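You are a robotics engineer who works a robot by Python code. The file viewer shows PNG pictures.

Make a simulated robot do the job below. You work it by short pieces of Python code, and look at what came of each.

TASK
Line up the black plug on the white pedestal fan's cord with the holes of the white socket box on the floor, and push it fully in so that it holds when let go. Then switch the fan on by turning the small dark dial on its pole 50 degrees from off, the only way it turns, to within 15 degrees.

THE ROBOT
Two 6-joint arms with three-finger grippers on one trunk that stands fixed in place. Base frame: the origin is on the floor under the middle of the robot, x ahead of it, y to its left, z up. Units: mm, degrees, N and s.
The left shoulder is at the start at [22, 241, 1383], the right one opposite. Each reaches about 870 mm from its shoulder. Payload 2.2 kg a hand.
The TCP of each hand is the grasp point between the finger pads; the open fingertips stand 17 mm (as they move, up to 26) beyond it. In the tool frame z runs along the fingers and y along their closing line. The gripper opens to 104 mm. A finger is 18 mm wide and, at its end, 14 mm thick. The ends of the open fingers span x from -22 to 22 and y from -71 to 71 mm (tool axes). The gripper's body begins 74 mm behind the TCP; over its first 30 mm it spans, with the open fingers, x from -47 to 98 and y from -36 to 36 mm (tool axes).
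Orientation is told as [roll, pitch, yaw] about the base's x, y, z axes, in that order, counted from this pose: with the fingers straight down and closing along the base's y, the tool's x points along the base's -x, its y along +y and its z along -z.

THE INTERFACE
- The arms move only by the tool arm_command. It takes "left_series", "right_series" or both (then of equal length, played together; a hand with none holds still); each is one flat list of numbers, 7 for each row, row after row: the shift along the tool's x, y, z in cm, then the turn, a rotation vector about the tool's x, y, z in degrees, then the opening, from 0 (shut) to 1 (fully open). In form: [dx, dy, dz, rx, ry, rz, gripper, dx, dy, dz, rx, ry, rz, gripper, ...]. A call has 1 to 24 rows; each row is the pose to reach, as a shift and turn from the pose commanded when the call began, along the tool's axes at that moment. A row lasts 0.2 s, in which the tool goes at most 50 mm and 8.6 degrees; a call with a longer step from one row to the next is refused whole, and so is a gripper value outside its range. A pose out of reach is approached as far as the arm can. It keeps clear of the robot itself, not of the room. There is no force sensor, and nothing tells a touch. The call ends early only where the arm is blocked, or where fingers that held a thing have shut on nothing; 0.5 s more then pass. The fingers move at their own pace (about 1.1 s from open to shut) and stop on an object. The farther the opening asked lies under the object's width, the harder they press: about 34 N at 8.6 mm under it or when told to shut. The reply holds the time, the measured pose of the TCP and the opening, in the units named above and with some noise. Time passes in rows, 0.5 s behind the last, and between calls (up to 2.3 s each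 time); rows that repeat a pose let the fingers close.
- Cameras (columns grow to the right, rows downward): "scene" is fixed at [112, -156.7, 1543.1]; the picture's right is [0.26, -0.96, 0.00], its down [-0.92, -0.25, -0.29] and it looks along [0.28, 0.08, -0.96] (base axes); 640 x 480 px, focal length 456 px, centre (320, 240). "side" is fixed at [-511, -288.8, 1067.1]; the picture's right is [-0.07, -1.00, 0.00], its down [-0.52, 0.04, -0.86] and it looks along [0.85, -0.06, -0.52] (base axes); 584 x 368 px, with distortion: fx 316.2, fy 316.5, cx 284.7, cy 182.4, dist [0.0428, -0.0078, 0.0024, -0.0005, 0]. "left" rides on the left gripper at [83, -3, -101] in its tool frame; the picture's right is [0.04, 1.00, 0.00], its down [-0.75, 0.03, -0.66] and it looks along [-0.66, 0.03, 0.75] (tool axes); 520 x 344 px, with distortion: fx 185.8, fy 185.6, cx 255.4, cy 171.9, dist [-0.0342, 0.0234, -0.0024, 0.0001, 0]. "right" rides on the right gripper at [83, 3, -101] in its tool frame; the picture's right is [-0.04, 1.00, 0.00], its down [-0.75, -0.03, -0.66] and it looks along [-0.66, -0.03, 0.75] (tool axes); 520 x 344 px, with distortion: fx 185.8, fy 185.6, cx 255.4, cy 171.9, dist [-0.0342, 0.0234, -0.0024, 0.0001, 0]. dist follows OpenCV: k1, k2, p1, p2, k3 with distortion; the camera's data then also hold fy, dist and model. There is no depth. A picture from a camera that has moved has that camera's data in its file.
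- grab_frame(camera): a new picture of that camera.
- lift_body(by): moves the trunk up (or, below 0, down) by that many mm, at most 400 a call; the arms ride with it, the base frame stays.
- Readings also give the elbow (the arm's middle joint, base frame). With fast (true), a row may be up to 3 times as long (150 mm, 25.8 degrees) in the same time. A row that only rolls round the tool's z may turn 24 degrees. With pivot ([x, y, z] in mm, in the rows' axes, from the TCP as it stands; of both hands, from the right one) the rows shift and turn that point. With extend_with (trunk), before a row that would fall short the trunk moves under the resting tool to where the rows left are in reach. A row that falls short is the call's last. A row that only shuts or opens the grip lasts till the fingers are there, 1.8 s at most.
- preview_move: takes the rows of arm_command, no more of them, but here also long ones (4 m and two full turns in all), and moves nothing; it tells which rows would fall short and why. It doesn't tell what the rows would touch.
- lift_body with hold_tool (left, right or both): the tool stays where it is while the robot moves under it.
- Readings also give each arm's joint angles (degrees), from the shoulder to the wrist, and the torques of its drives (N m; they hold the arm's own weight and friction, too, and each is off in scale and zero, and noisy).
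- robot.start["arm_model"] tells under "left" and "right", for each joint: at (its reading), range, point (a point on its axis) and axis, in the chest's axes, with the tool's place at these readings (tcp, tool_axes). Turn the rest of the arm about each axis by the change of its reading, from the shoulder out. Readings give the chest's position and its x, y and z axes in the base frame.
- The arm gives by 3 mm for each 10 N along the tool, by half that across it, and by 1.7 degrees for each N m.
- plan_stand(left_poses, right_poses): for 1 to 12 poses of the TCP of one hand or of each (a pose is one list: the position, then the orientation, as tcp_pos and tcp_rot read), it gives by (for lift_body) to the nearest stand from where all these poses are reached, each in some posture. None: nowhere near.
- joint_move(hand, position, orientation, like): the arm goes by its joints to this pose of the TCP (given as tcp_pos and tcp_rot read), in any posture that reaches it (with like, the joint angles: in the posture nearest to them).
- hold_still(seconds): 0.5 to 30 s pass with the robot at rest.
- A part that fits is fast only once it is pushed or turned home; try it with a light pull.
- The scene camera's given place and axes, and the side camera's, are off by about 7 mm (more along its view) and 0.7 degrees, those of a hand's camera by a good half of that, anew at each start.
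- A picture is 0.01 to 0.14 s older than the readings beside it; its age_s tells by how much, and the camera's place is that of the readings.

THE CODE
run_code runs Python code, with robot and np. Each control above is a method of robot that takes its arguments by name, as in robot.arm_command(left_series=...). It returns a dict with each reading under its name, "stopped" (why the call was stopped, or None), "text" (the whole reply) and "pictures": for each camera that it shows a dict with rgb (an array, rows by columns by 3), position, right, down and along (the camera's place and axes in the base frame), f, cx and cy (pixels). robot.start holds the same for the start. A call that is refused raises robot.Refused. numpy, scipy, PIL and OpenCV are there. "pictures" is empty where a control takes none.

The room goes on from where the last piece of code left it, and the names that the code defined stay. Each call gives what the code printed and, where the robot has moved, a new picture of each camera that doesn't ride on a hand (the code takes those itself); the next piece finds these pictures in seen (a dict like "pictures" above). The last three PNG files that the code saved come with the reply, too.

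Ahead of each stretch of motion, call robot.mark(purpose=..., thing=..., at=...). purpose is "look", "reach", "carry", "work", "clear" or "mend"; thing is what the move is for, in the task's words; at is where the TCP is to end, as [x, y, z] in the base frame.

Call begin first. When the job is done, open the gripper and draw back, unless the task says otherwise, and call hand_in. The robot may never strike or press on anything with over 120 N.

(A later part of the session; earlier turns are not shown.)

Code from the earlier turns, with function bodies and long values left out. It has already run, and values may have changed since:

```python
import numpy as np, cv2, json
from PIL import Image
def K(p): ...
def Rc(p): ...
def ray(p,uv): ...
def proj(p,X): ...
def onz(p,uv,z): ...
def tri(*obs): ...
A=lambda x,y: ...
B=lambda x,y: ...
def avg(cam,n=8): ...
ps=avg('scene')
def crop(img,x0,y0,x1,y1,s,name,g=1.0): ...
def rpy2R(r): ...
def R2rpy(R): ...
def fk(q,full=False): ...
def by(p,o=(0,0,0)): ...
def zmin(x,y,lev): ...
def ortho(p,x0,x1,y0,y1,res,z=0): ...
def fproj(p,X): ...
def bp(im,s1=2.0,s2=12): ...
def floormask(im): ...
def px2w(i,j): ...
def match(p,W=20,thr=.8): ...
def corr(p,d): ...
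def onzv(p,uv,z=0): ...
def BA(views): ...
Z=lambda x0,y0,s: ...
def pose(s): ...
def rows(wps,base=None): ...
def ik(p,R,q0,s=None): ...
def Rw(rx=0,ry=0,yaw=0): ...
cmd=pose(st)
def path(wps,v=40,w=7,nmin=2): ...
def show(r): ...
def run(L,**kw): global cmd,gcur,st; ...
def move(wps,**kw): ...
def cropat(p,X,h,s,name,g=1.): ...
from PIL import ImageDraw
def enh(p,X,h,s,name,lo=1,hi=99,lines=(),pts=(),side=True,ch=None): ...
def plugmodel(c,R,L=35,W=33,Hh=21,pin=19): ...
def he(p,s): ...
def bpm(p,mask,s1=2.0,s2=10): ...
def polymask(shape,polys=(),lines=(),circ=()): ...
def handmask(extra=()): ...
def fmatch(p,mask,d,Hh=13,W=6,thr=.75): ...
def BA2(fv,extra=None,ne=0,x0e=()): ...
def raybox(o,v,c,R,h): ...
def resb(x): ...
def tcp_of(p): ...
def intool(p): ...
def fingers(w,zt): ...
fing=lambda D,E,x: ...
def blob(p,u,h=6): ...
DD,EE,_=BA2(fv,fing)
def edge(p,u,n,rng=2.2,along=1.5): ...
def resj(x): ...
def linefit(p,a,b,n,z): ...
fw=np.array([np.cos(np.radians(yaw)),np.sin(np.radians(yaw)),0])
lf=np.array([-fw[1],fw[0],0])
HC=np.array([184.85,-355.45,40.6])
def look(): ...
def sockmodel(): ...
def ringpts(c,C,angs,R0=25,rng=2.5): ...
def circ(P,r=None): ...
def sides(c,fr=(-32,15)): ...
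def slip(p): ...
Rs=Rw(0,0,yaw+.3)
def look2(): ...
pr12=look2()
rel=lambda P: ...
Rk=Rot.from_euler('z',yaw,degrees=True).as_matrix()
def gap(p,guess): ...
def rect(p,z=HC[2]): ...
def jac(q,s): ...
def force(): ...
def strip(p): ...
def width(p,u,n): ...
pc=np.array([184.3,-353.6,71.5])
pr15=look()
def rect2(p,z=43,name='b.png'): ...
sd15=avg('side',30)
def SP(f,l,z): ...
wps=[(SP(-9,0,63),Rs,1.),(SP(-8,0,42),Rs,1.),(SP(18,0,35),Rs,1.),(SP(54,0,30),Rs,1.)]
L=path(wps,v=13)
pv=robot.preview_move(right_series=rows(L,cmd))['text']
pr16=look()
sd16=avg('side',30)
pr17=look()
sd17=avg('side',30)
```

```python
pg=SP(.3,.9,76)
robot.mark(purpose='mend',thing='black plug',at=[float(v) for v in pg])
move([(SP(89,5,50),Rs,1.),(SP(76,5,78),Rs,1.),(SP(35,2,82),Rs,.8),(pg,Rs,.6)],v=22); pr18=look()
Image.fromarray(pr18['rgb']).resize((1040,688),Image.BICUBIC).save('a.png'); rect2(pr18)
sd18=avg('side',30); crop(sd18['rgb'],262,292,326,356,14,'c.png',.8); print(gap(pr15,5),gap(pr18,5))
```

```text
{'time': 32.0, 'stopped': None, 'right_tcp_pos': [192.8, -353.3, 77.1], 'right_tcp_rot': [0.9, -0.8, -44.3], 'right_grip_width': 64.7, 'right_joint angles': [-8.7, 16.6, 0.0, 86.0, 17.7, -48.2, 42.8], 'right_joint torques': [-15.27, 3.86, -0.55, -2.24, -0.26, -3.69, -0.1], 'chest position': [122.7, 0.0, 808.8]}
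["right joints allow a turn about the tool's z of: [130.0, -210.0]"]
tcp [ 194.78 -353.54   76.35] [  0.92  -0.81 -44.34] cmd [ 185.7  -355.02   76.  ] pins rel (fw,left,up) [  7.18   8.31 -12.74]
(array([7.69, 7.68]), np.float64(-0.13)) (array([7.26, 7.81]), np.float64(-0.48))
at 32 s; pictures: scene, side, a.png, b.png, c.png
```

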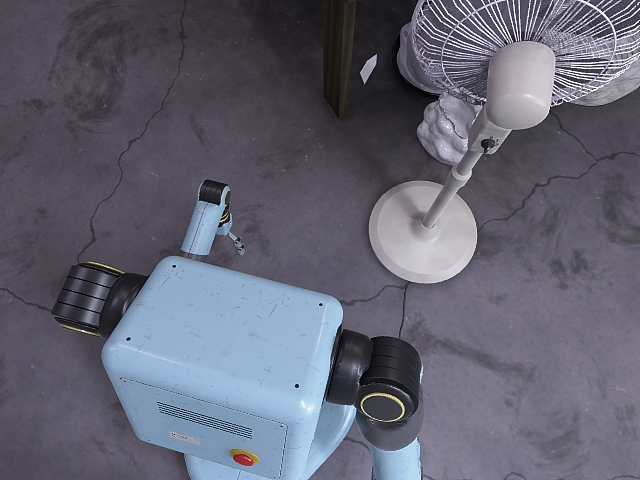

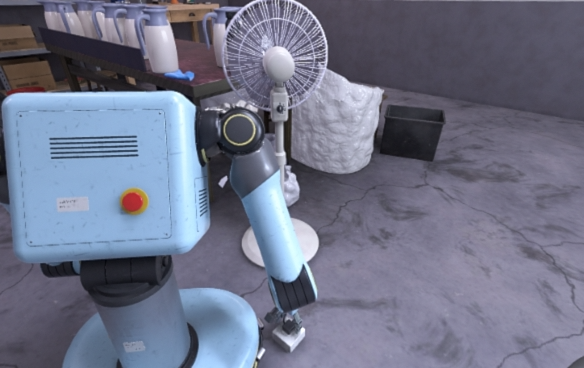

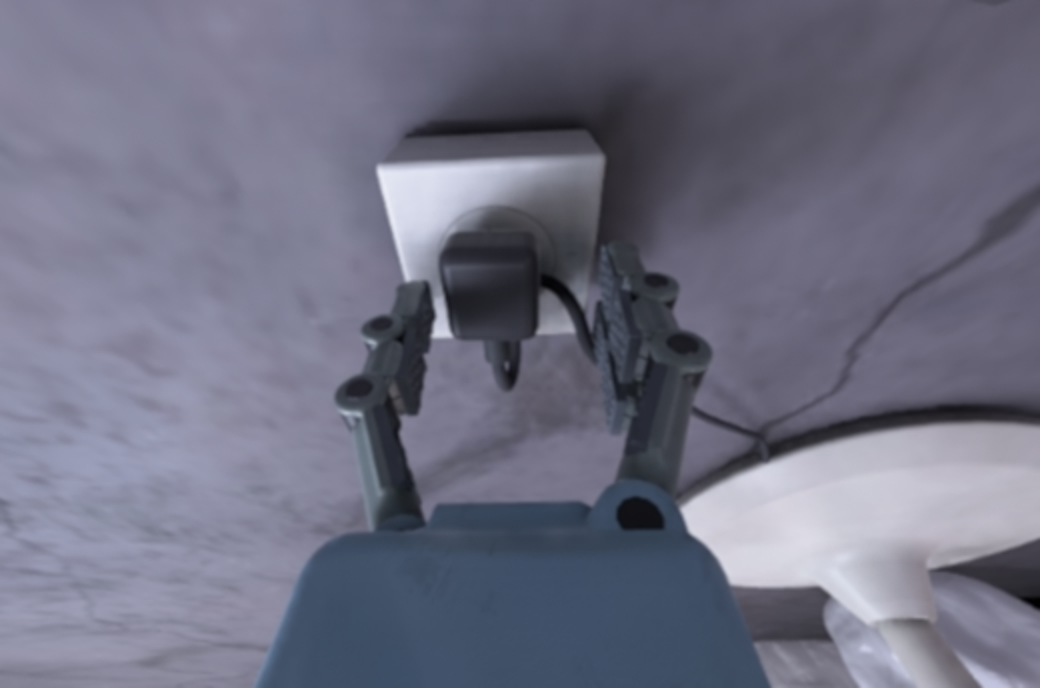

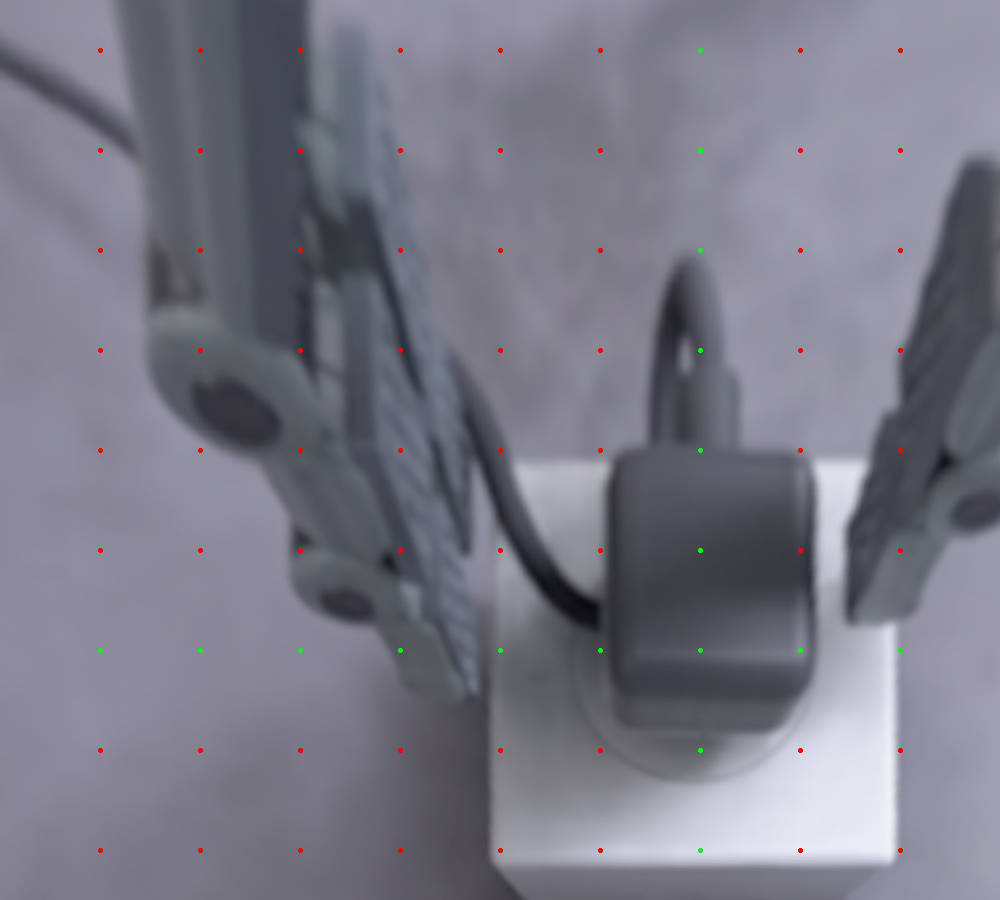

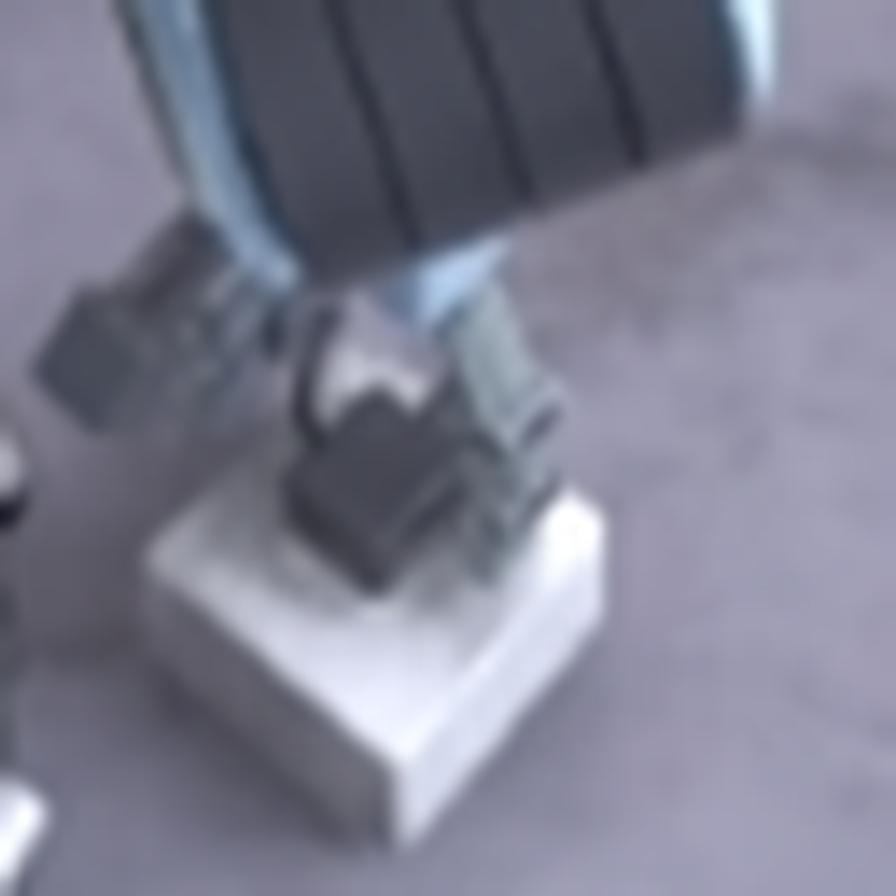

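```python
force()
sc18=avg('scene',12)
g1=ps['rgb'][170:290,360:490].astype(np.float32).mean(2); g2=sc18['rgb'][170:290,360:490].astype(np.float32).mean(2)
print('fan base shift px',cv2.phaseCorrelate(g1,g2))
crop(pr18['rgb'],260,110,410,250,7,'a.png',.6); crop(sc18['rgb'],370,275,440,345,12,'b.png',.8)
crop(pr17['rgb'],300,80,460,250,6,'c.png',.6)
```

```text
force [-15.3   -1.45  -2.86] res [-0.74 -0.08  0.09 -0.01  0.09 -0.1 ]
fan base shift px ((0.5153228566212107, -0.006992276635095607), 0.9906657844119602)
at 32 s; pictures: a.png, b.png, c.png
```

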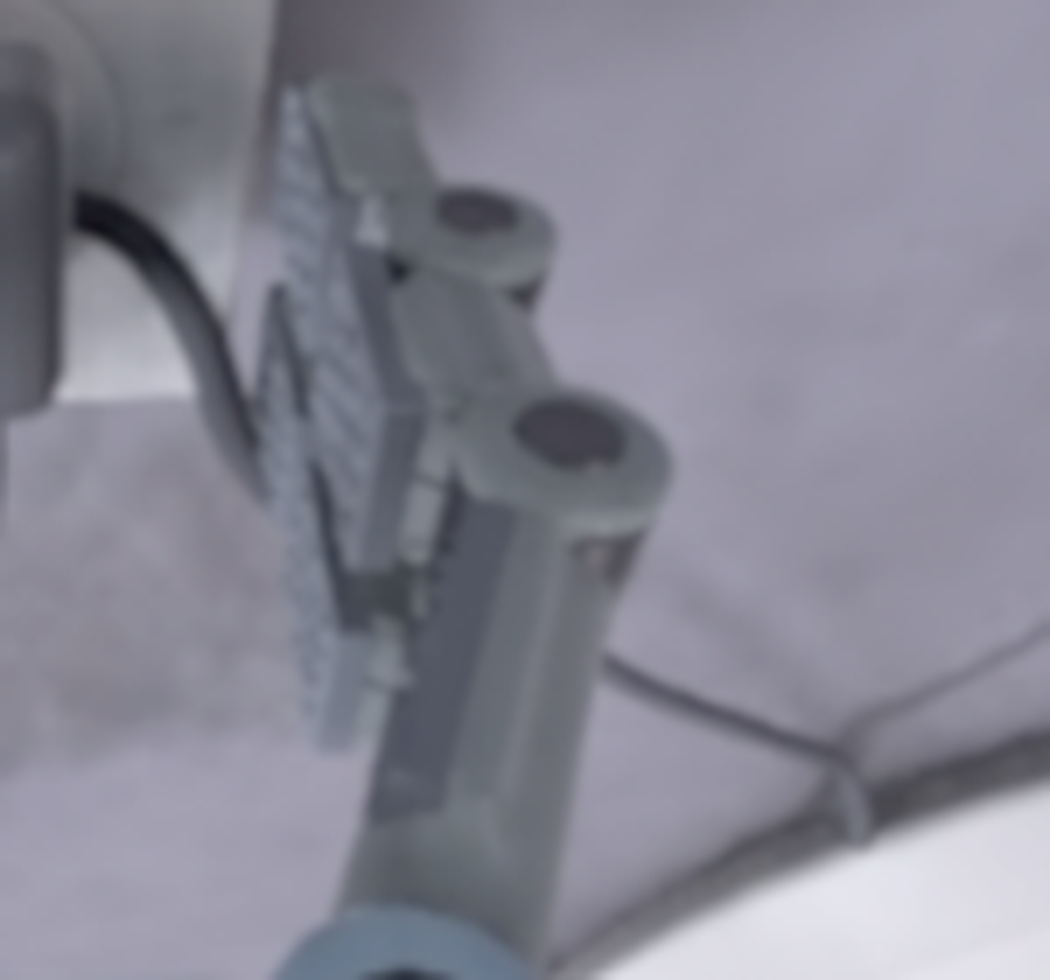

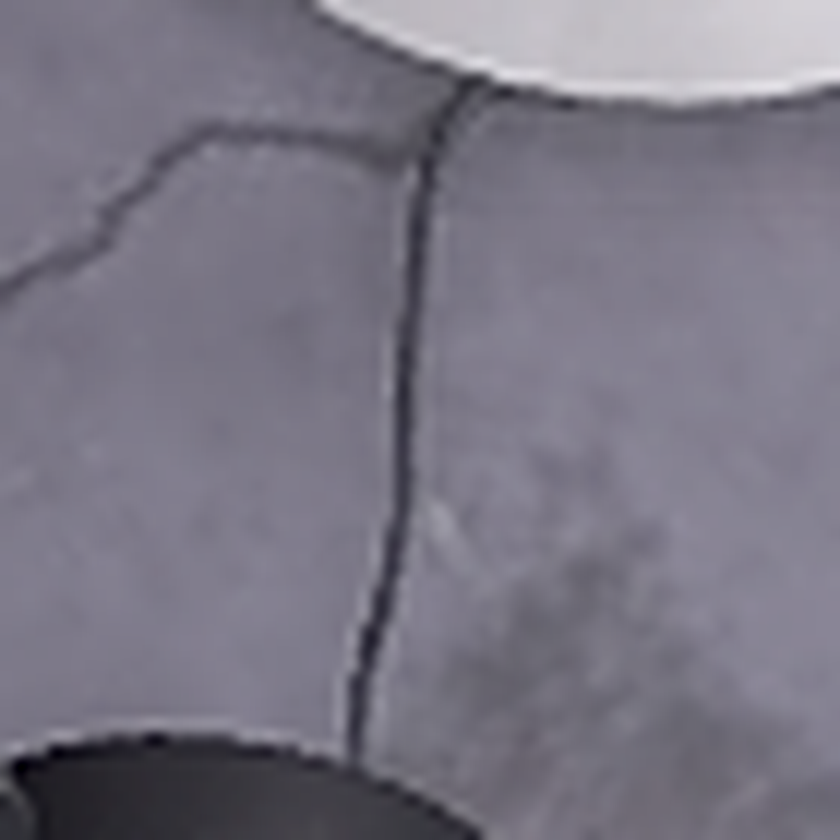

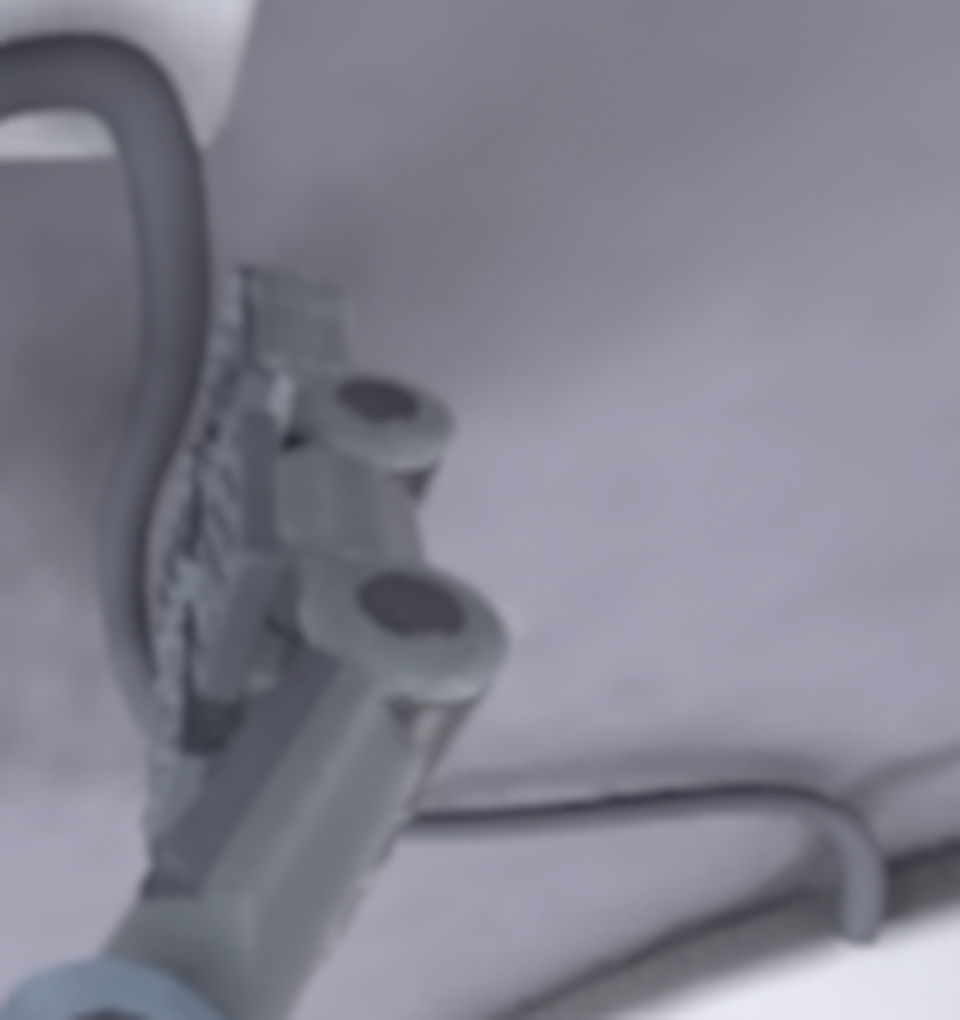

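```python
robot.mark(purpose='mend',thing="fan's cord caught on a finger",at=[float(v) for v in SP(125,15,37)])
move([(SP(38,7,77),Rs,.6),(SP(80,12,69),Rs,.6),(SP(125,15,37),Rs,.6)],v=18); pr19=look(); force()
Image.fromarray(pr19['rgb']).resize((1040,688),Image.BICUBIC).save('a.png')
sc19=avg('scene',12); crop(sc19['rgb'],380,275,460,355,11,'b.png',.8)
sd19=avg('side',30); crop(sd19['rgb'],262,272,342,356,11,'c.png',.8)
```

```text
{'time': 34.3, 'stopped': None, 'right_tcp_pos': [282.4, -432.5, 36.7], 'right_tcp_rot': [-0.1, 0.3, -44.2], 'right_grip_width': 62.5, 'right_joint angles': [11.8, 21.6, 0.0, 61.0, 29.0, -47.4, 30.0], 'right_joint torques': [3.38, 9.5, -0.21, 4.35, -0.23, 0.54, 0.13], 'chest position': [122.7, 0.0, 808.7]}
["right joints allow a turn about the tool's z of: [140.0, -200.0]"]
tcp [ 284.16 -434.44   35.65] [ -0.08   0.18 -44.1 ] cmd [ 284.05 -432.97   37.  ] pins rel (fw,left,up) [126.78  13.13 -53.45]
force [ 2.3  -4.21  3.07] res [ 3.91  1.36 -2.28  0.31 -0.26  0.13]
at 34 s; pictures: scene, side, a.png, b.png, c.png
```

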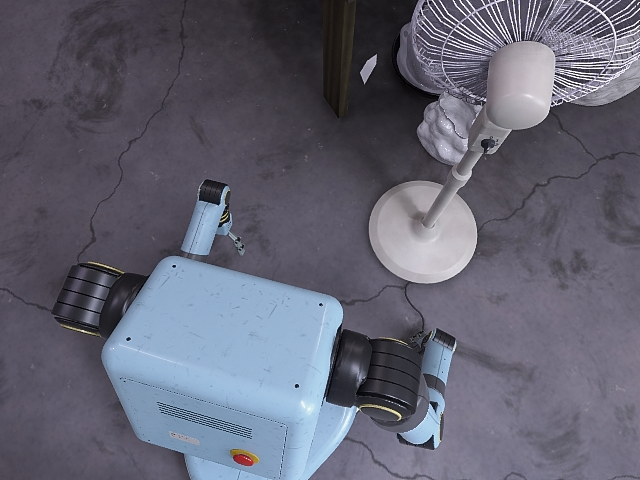

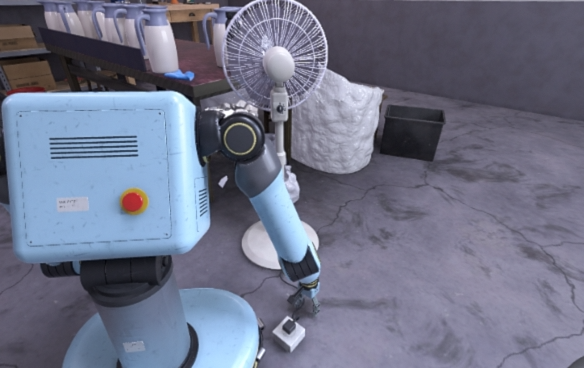

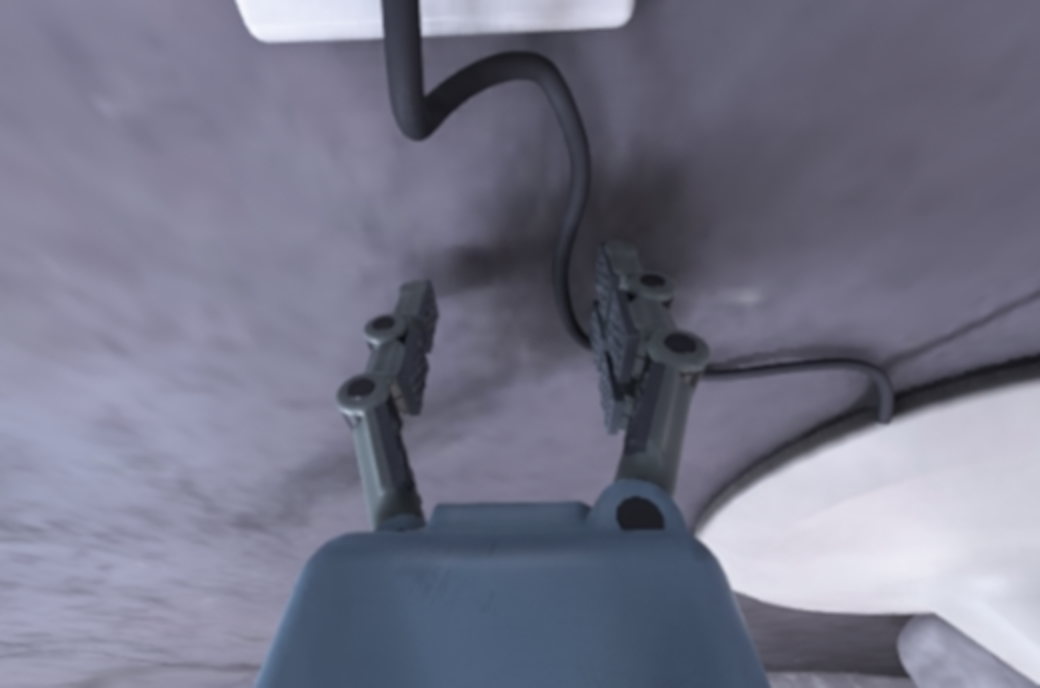

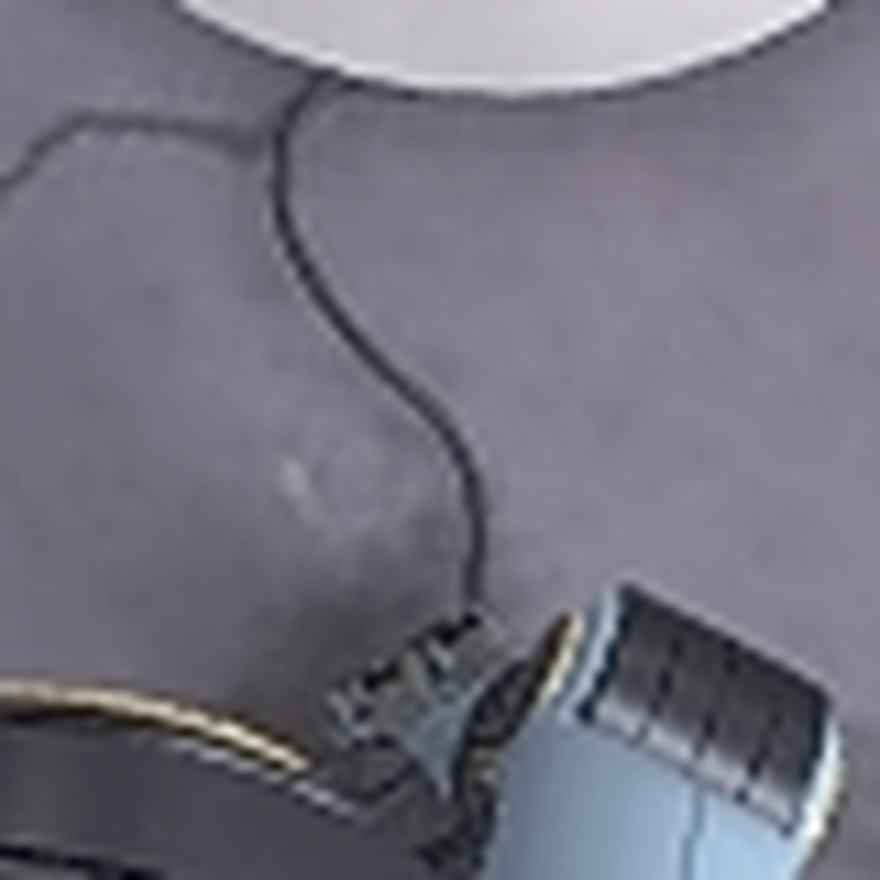

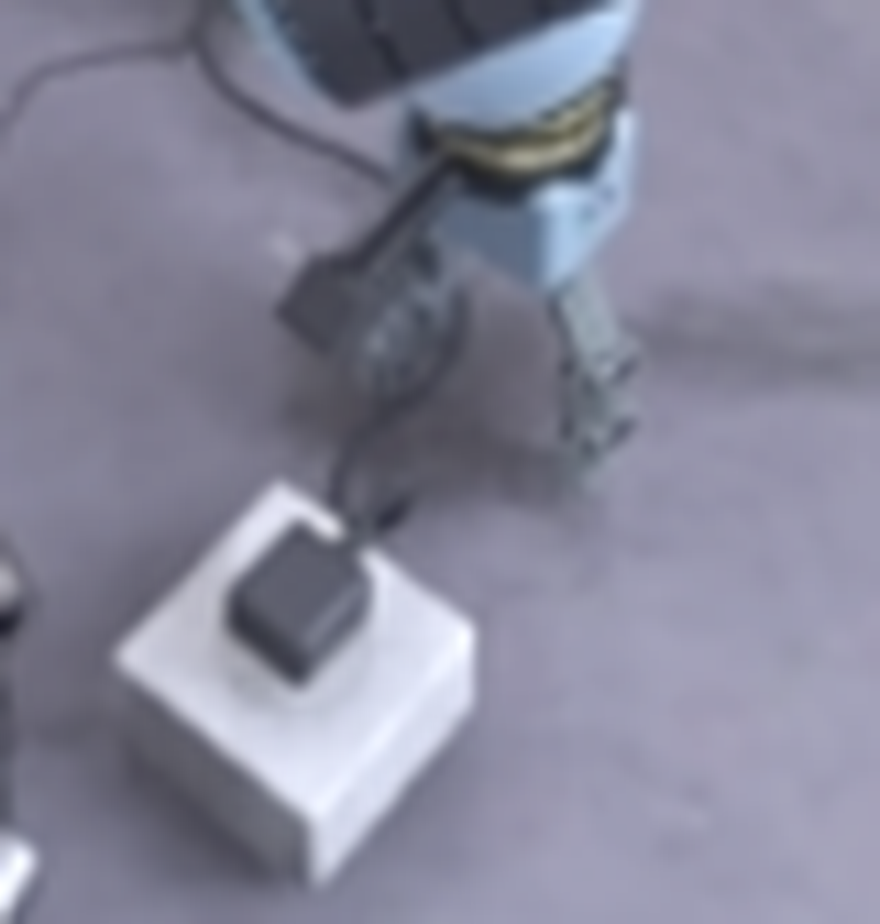

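```python
robot.mark(purpose='mend',thing="fan's cord caught on a finger",at=[float(v) for v in SP(112,2,35)])
move([(SP(124,4,36),Rs,.8),(SP(122,-5,34),Rs,1.),(SP(112,2,35),Rs,1.)],v=9); pr20=look()
Image.fromarray(pr20['rgb']).resize((1040,688),Image.BICUBIC).save('a.png')
sc20=avg('scene',12); crop(sc20['rgb'],380,275,460,355,11,'b.png',.8)
sd20=avg('side',30); crop(sd20['rgb'],262,272,342,356,11,'c.png',.8)
```

```text
{'time': 35.7, 'stopped': None, 'right_tcp_pos': [263.5, -431.7, 35.4], 'right_tcp_rot': [0.0, 0.0, -44.4], 'right_grip_width': 103.8, 'right_joint angles': [9.2, 21.7, 0.0, 62.4, 29.0, -45.9, 30.8], 'right_joint torques': [1.56, 8.07, -0.52, 4.2, -0.02, 0.04, -0.04], 'chest position': [122.7, -0.1, 808.7]}
["right joints allow a turn about the tool's z of: [140.0, -200.0]"]
tcp [ 265.57 -432.5    35.43] [ -0.01  -0.02 -44.6 ] cmd [ 265.66 -433.02   35.  ] pins rel (fw,left,up) [112.38   1.44 -53.67]
at 36 s; pictures: scene, side, a.png, b.png, c.png
```

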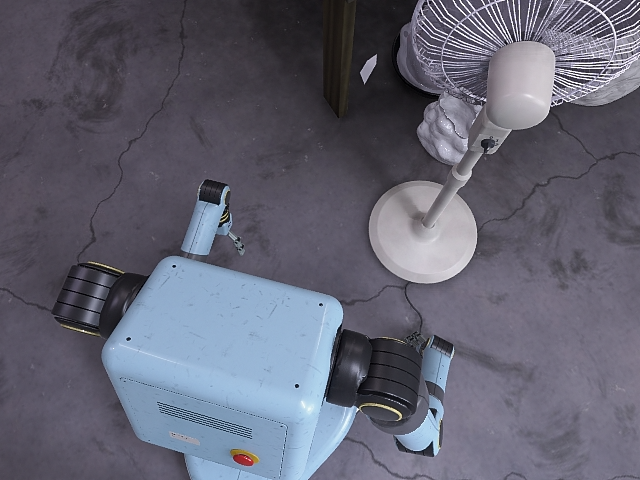

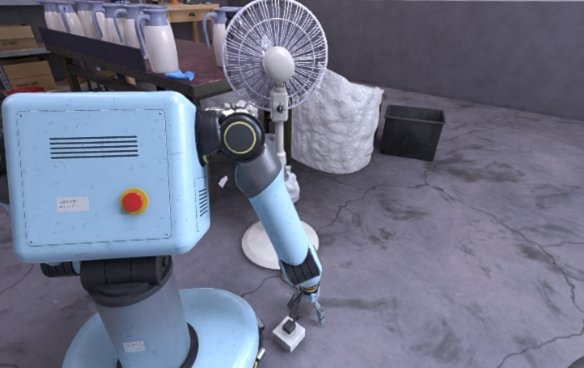

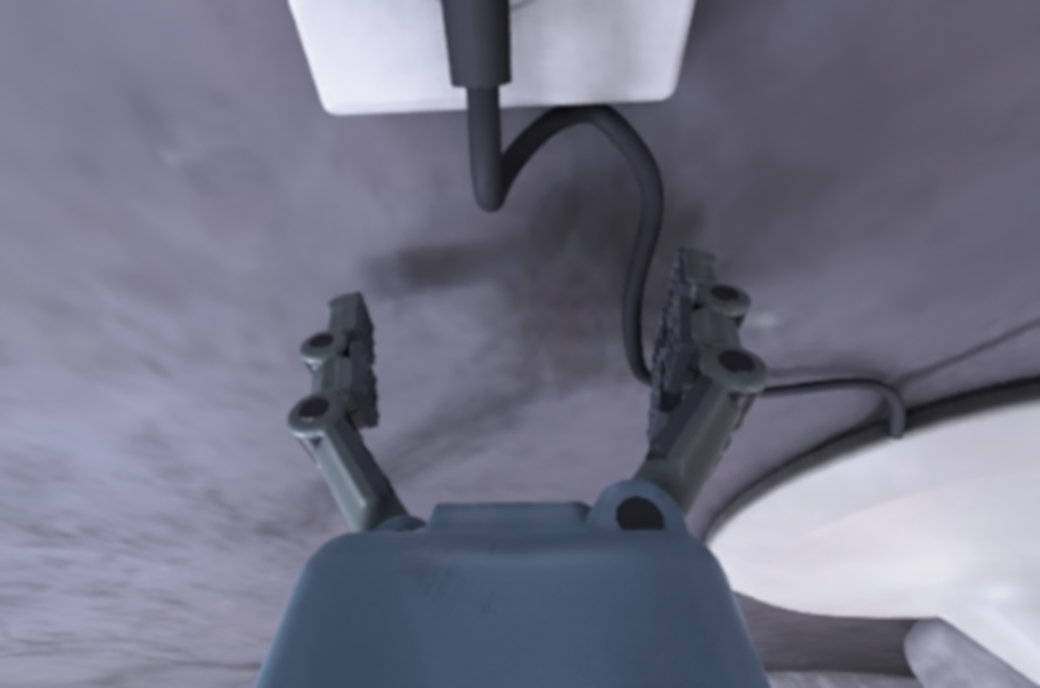

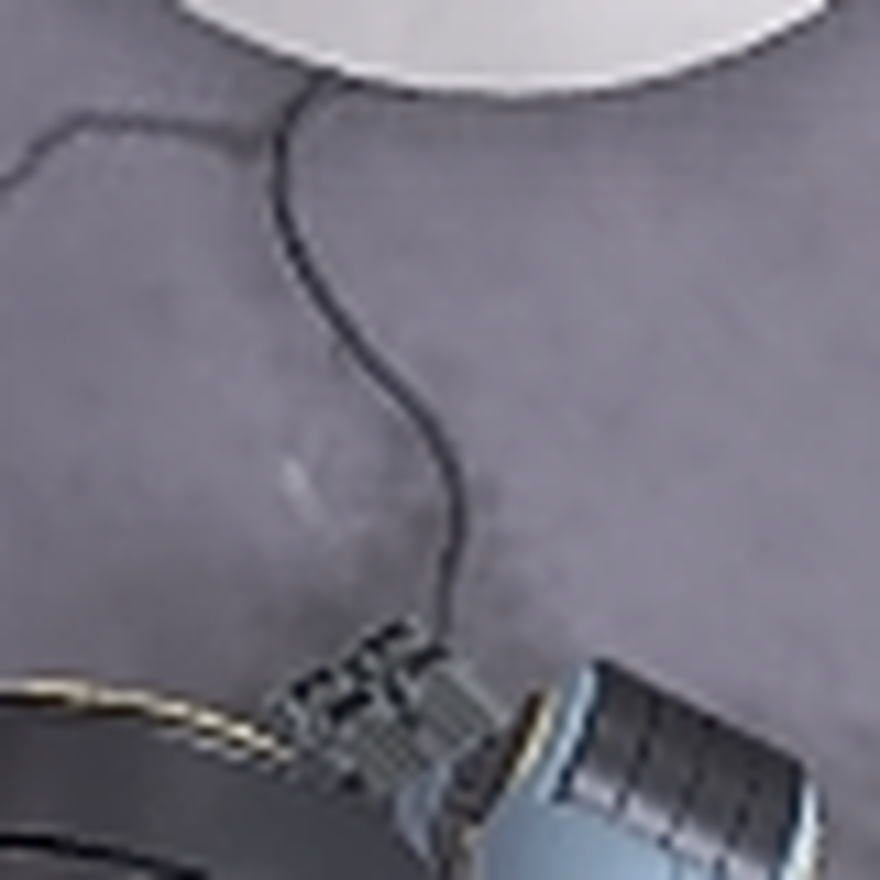

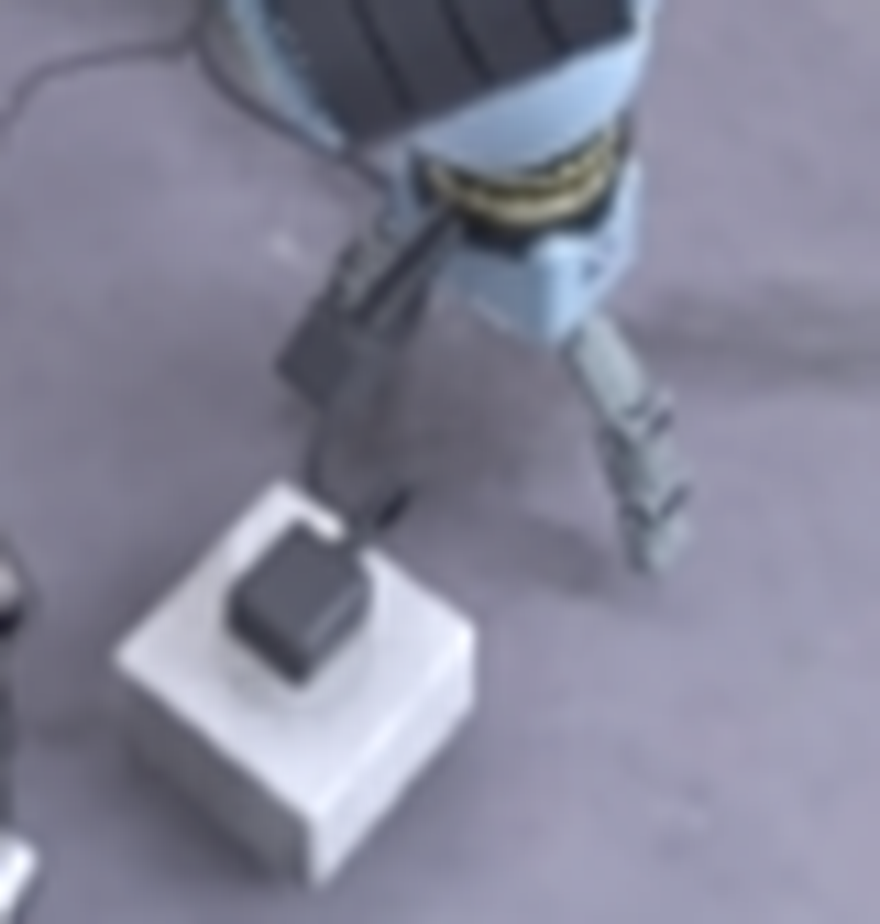

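```python
robot.mark(purpose='mend',thing="fan's cord caught on a finger",at=[float(v) for v in SP(100,24,42)])
move([(SP(100,24,42),Rs,1.)],v=13); pr21=look()
Image.fromarray(pr21['rgb']).resize((1040,688),Image.BICUBIC).save('a.png')
sc21=avg('scene',12); crop(sc21['rgb'],380,275,460,355,11,'b.png',.8)
sd21=avg('side',30); crop(sd21['rgb'],262,272,342,356,11,'c.png',.8)
```

```text
{'time': 36.7, 'stopped': None, 'right_tcp_pos': [269.8, -407.4, 43.3], 'right_tcp_rot': [-0.1, 0.0, -44.4], 'right_grip_width': 103.8, 'right_joint angles': [7.9, 19.8, 0.0, 67.2, 25.0, -48.6, 34.5], 'right_joint torques': [0.3, 6.54, -0.43, 5.13, 0.0, 0.09, 0.04], 'chest position': [122.7, -0.1, 808.7]}
["right joints allow a turn about the tool's z of: [130.0, -200.0]"]
tcp [ 270.09 -408.29   42.21] [ -0.12   0.06 -44.45] cmd [ 272.67 -408.96   42.  ] pins rel (fw,left,up) [ 98.45  21.71 -46.88]
at 37 s; pictures: scene, side, a.png, b.png, c.png
```

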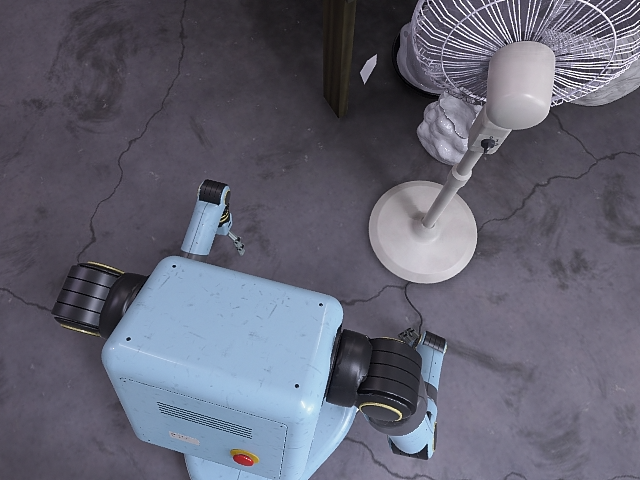

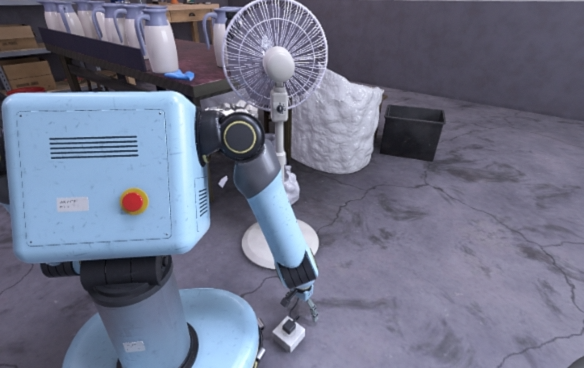

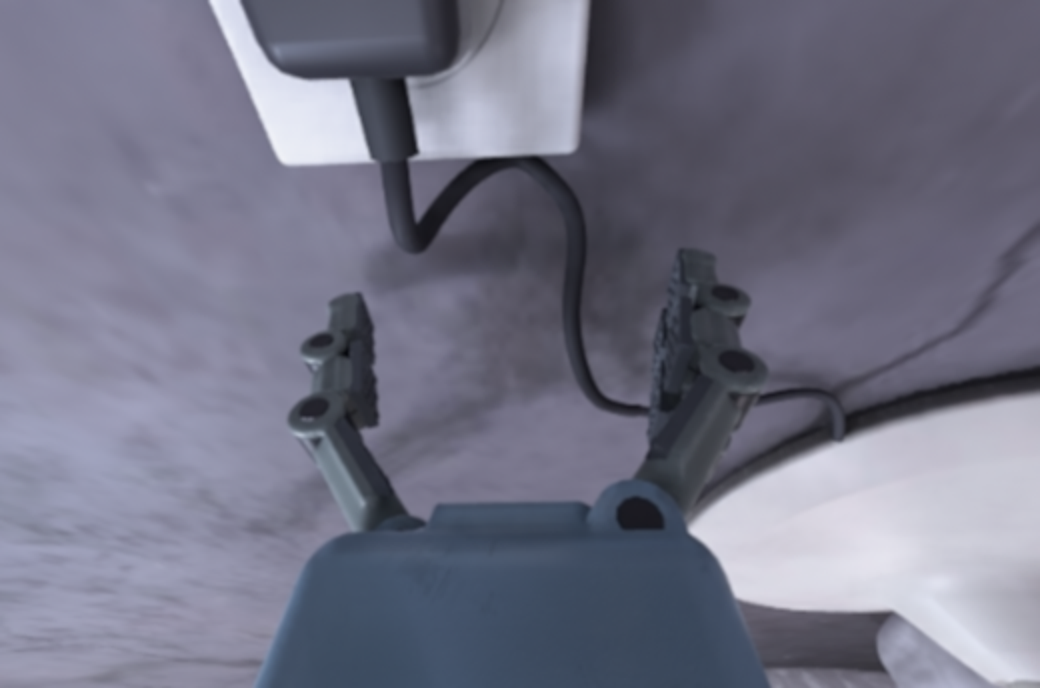

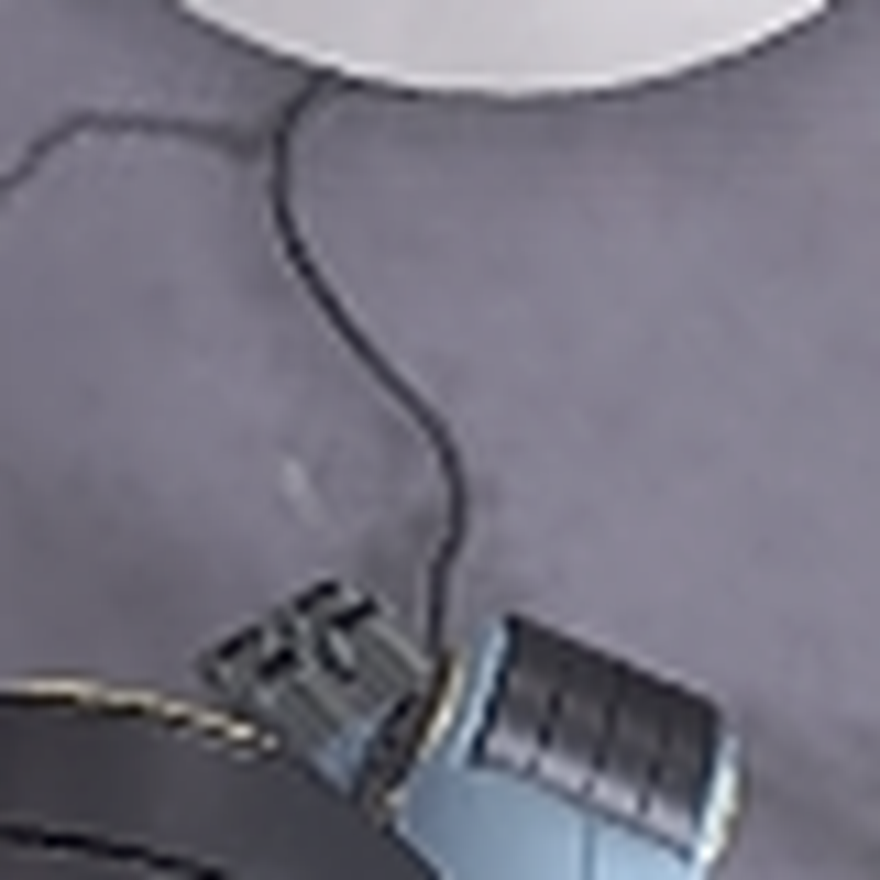

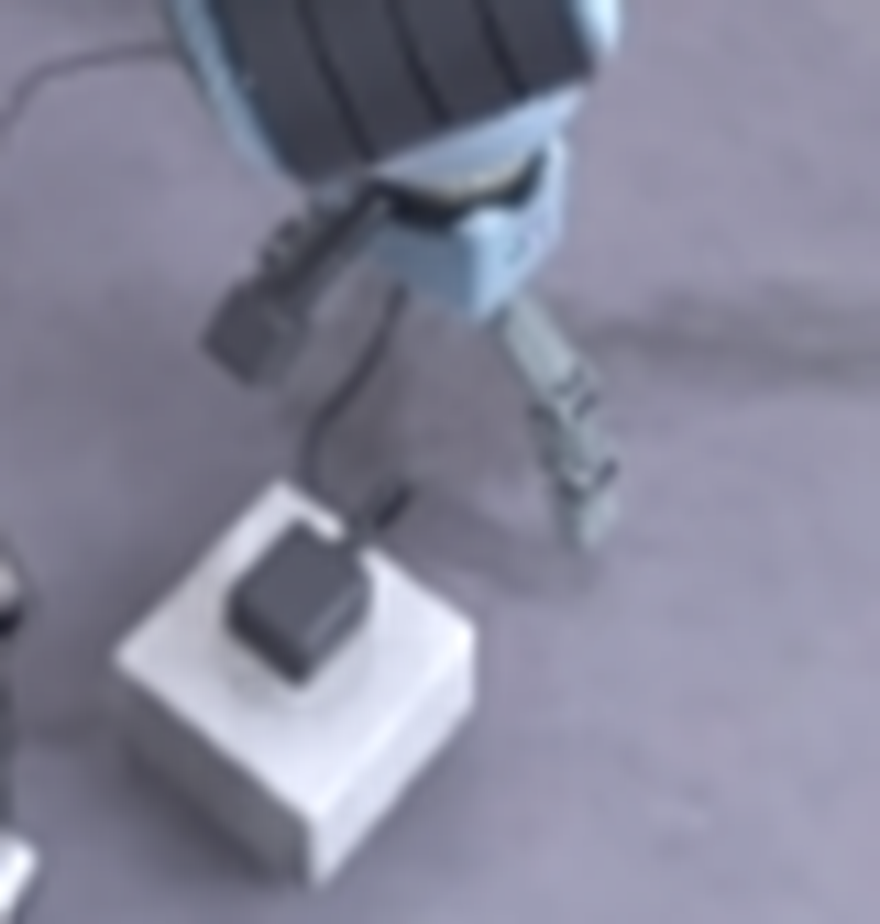

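```python
pg=SP(.8,1.4,79)
robot.mark(purpose='reach',thing='black plug',at=[float(v) for v in pg])
move([(SP(88,22,72),Rs,1.),(SP(48,6,86),Rs,.85),(pg,Rs,.52)],v=22); pr22=look(); force()
Image.fromarray(pr22['rgb']).resize((1040,688),Image.BICUBIC).save('a.png'); print(gap(pr22,7),sides(corr(pr22,DD['right']),(-34,-15)))
c22=corr(pr22,DD['right']); z22=enh(c22,HC+[0,0,10],62,8,'b.png',0,100,lines=sockmodel()+plugmodel(HC+[0,0,30.5],Rk,39,35,23,0),side=False)
```

```text
{'time': 38.7, 'stopped': None, 'right_tcp_pos': [183.5, -354.4, 78.1], 'right_tcp_rot': [0.0, 0.0, -44.4], 'right_grip_width': 54.0, 'right_joint angles': [-9.6, 16.8, 0.0, 86.8, 17.6, -49.1, 43.3], 'right_joint torques': [-3.1, 5.22, -0.31, 5.26, 0.1, -0.11, -0.04], 'chest position': [122.7, -0.1, 808.7]}
["right joints allow a turn about the tool's z of: [130.0, -210.0]"]
tcp [ 183.8  -354.73   78.44] [  0.01   0.04 -44.52] cmd [ 186.4  -355.02   79.  ] pins rel (fw,left,up) [ -0.49  -1.07 -10.66]
force [-0.48 -0.43  0.78] res [ 0.03  0.54 -0.12  0.08  0.01 -0.04]
(array([8.99, 9.84]), np.float64(-0.13)) [-41.54 -44.64  41.45 -44.06 -41.73 -44.7 ]
b.png origin 196 82 scale 8
at 39 s; pictures: scene, side, a.png, b.png
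```

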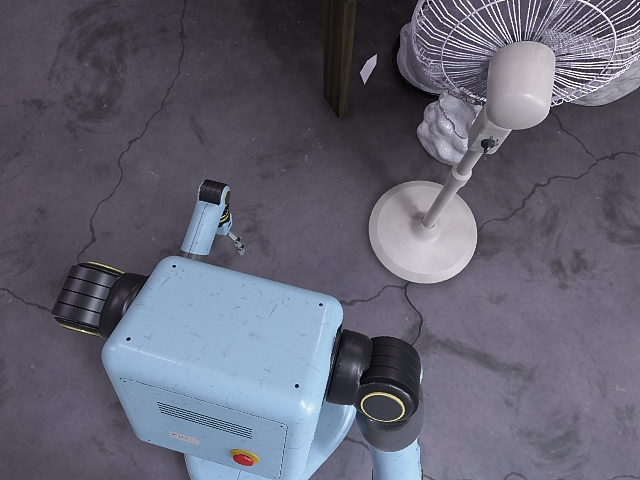

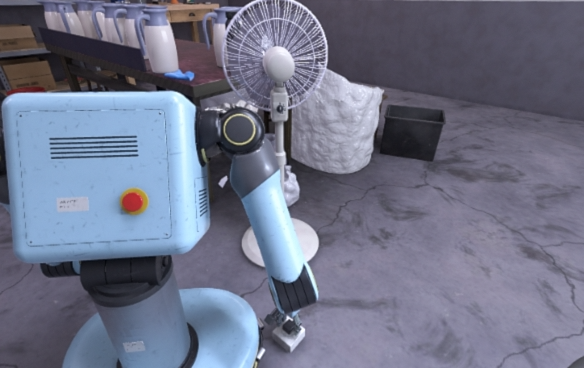

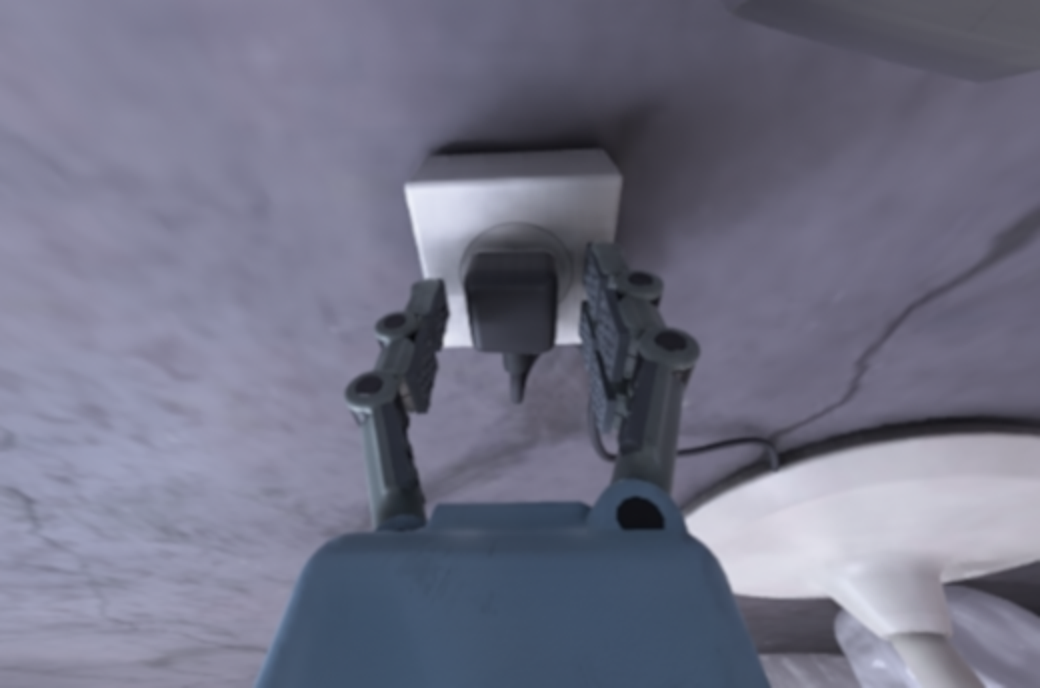

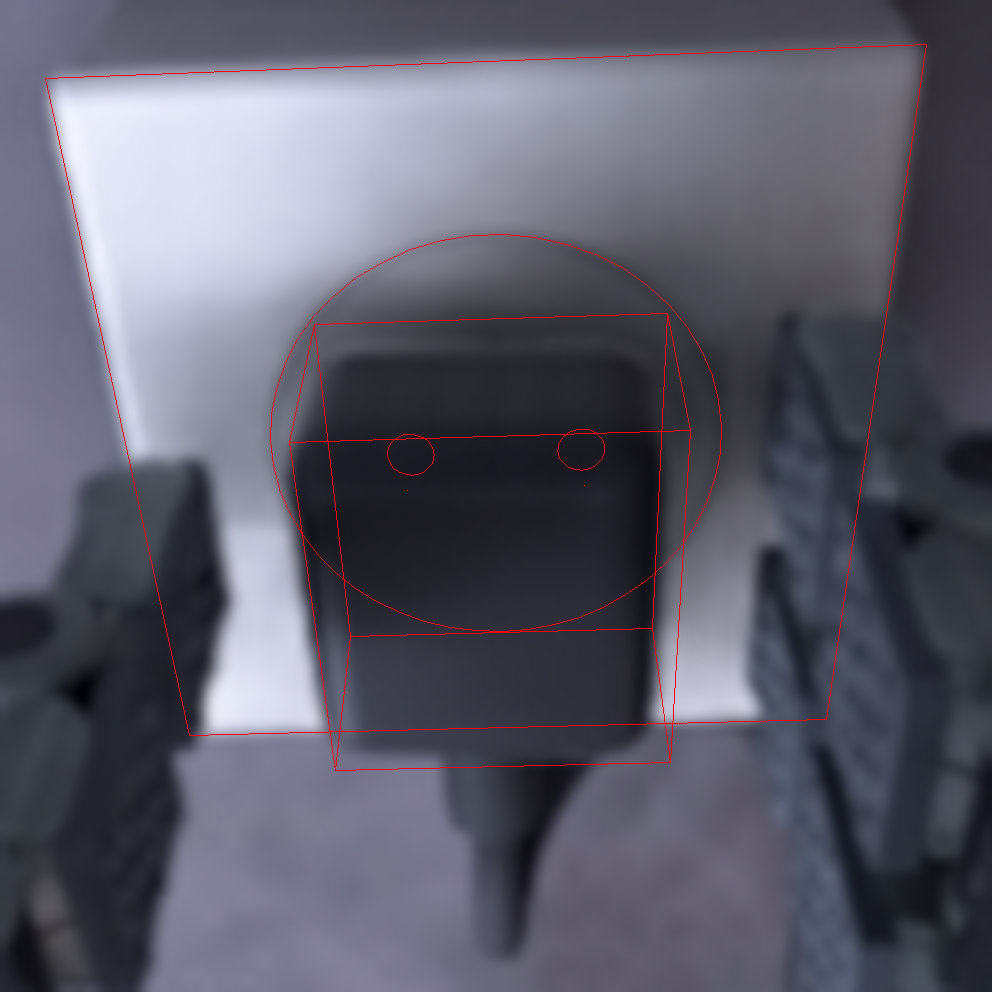

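```python
pg2=cmd[0]+[.4,.6,.8]
run([(pg2,Rs,0.)]); force()
robot.mark(purpose='work',thing='black plug into the socket box',at=[184.5,-354,69])
run([(np.r_[pg2[:2]-np.array([1.,0])*k,z],Rs,0) for z,k in((77,0),(73,.2),(69,.4),(65,.6),(61,.8),(58,.9),(56,1))])
pr23=look2(); force(); print(gap(pr23,0),gap(pr23,3))
Image.fromarray(np.hstack([rect(pr12),rect(pr22),rect(pr23)])).save('a.png')
```

```text
{'time': 39.6, 'stopped': None, 'right_tcp_pos': [183.6, -354.6, 79.3], 'right_tcp_rot': [-0.1, 0.0, -44.5], 'right_grip_width': 37.0, 'right_joint angles': [-9.6, 16.8, 0.0, 86.9, 17.5, -49.3, 43.4], 'right_joint torques': [-3.87, 4.31, -0.5, 5.07, 0.03, 0.03, 0.02], 'chest position': [122.6, 0.0, 808.7]}
["right joints allow a turn about the tool's z of: [130.0, -210.0]"]
force [-0.27 -0.29 -1.77] res [-0.79 -0.08  0.1  -0.01  0.09  0.02]
{'time': 41.3, 'stopped': None, 'right_tcp_pos': [184.1, -354.3, 67.1], 'right_tcp_rot': [0.1, 0.2, -44.9], 'right_grip_width': 36.3, 'right_joint angles': [-7.9, 16.2, 0.0, 83.4, 18.1, -47.7, 42.1], 'right_joint torques': [-2.79, 3.8, -0.64, -1.79, -0.83, 1.02, -0.21], 'chest position': [122.0, 1.4, 808.6]}
["right joints allow a turn about the tool's z of: [130.0, -210.0]"]
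tcp [ 184.86 -353.17   68.72] [  0.05   0.19 -44.81] cmd [ 185.8  -354.42   56.  ] pins rel (fw,left,up) [ -0.97   0.82 -20.38]
ring [-0.42  0.99 24.82  0.72] sides [-40.85 -44.79  42.68 -44.12 -42.3  -44.64] 
slip [ 0.8   0.75  0.9  -2.95  1.05  0.9   0.4  -1.05  0.65  0.7   0.85  0.8
 -0.4  -0.3   0.75  0.7 ]
force [  3.45  -5.13 -41.3 ] res [-0.8  -0.04  0.1  -0.01  0.1  -0.21]
(array([0.65, 0.4 ]), np.float64(-0.7)) (array([0.66, 3.93]), np.float64(-0.7))
at 41 s; pictures: scene, side, a.png
```

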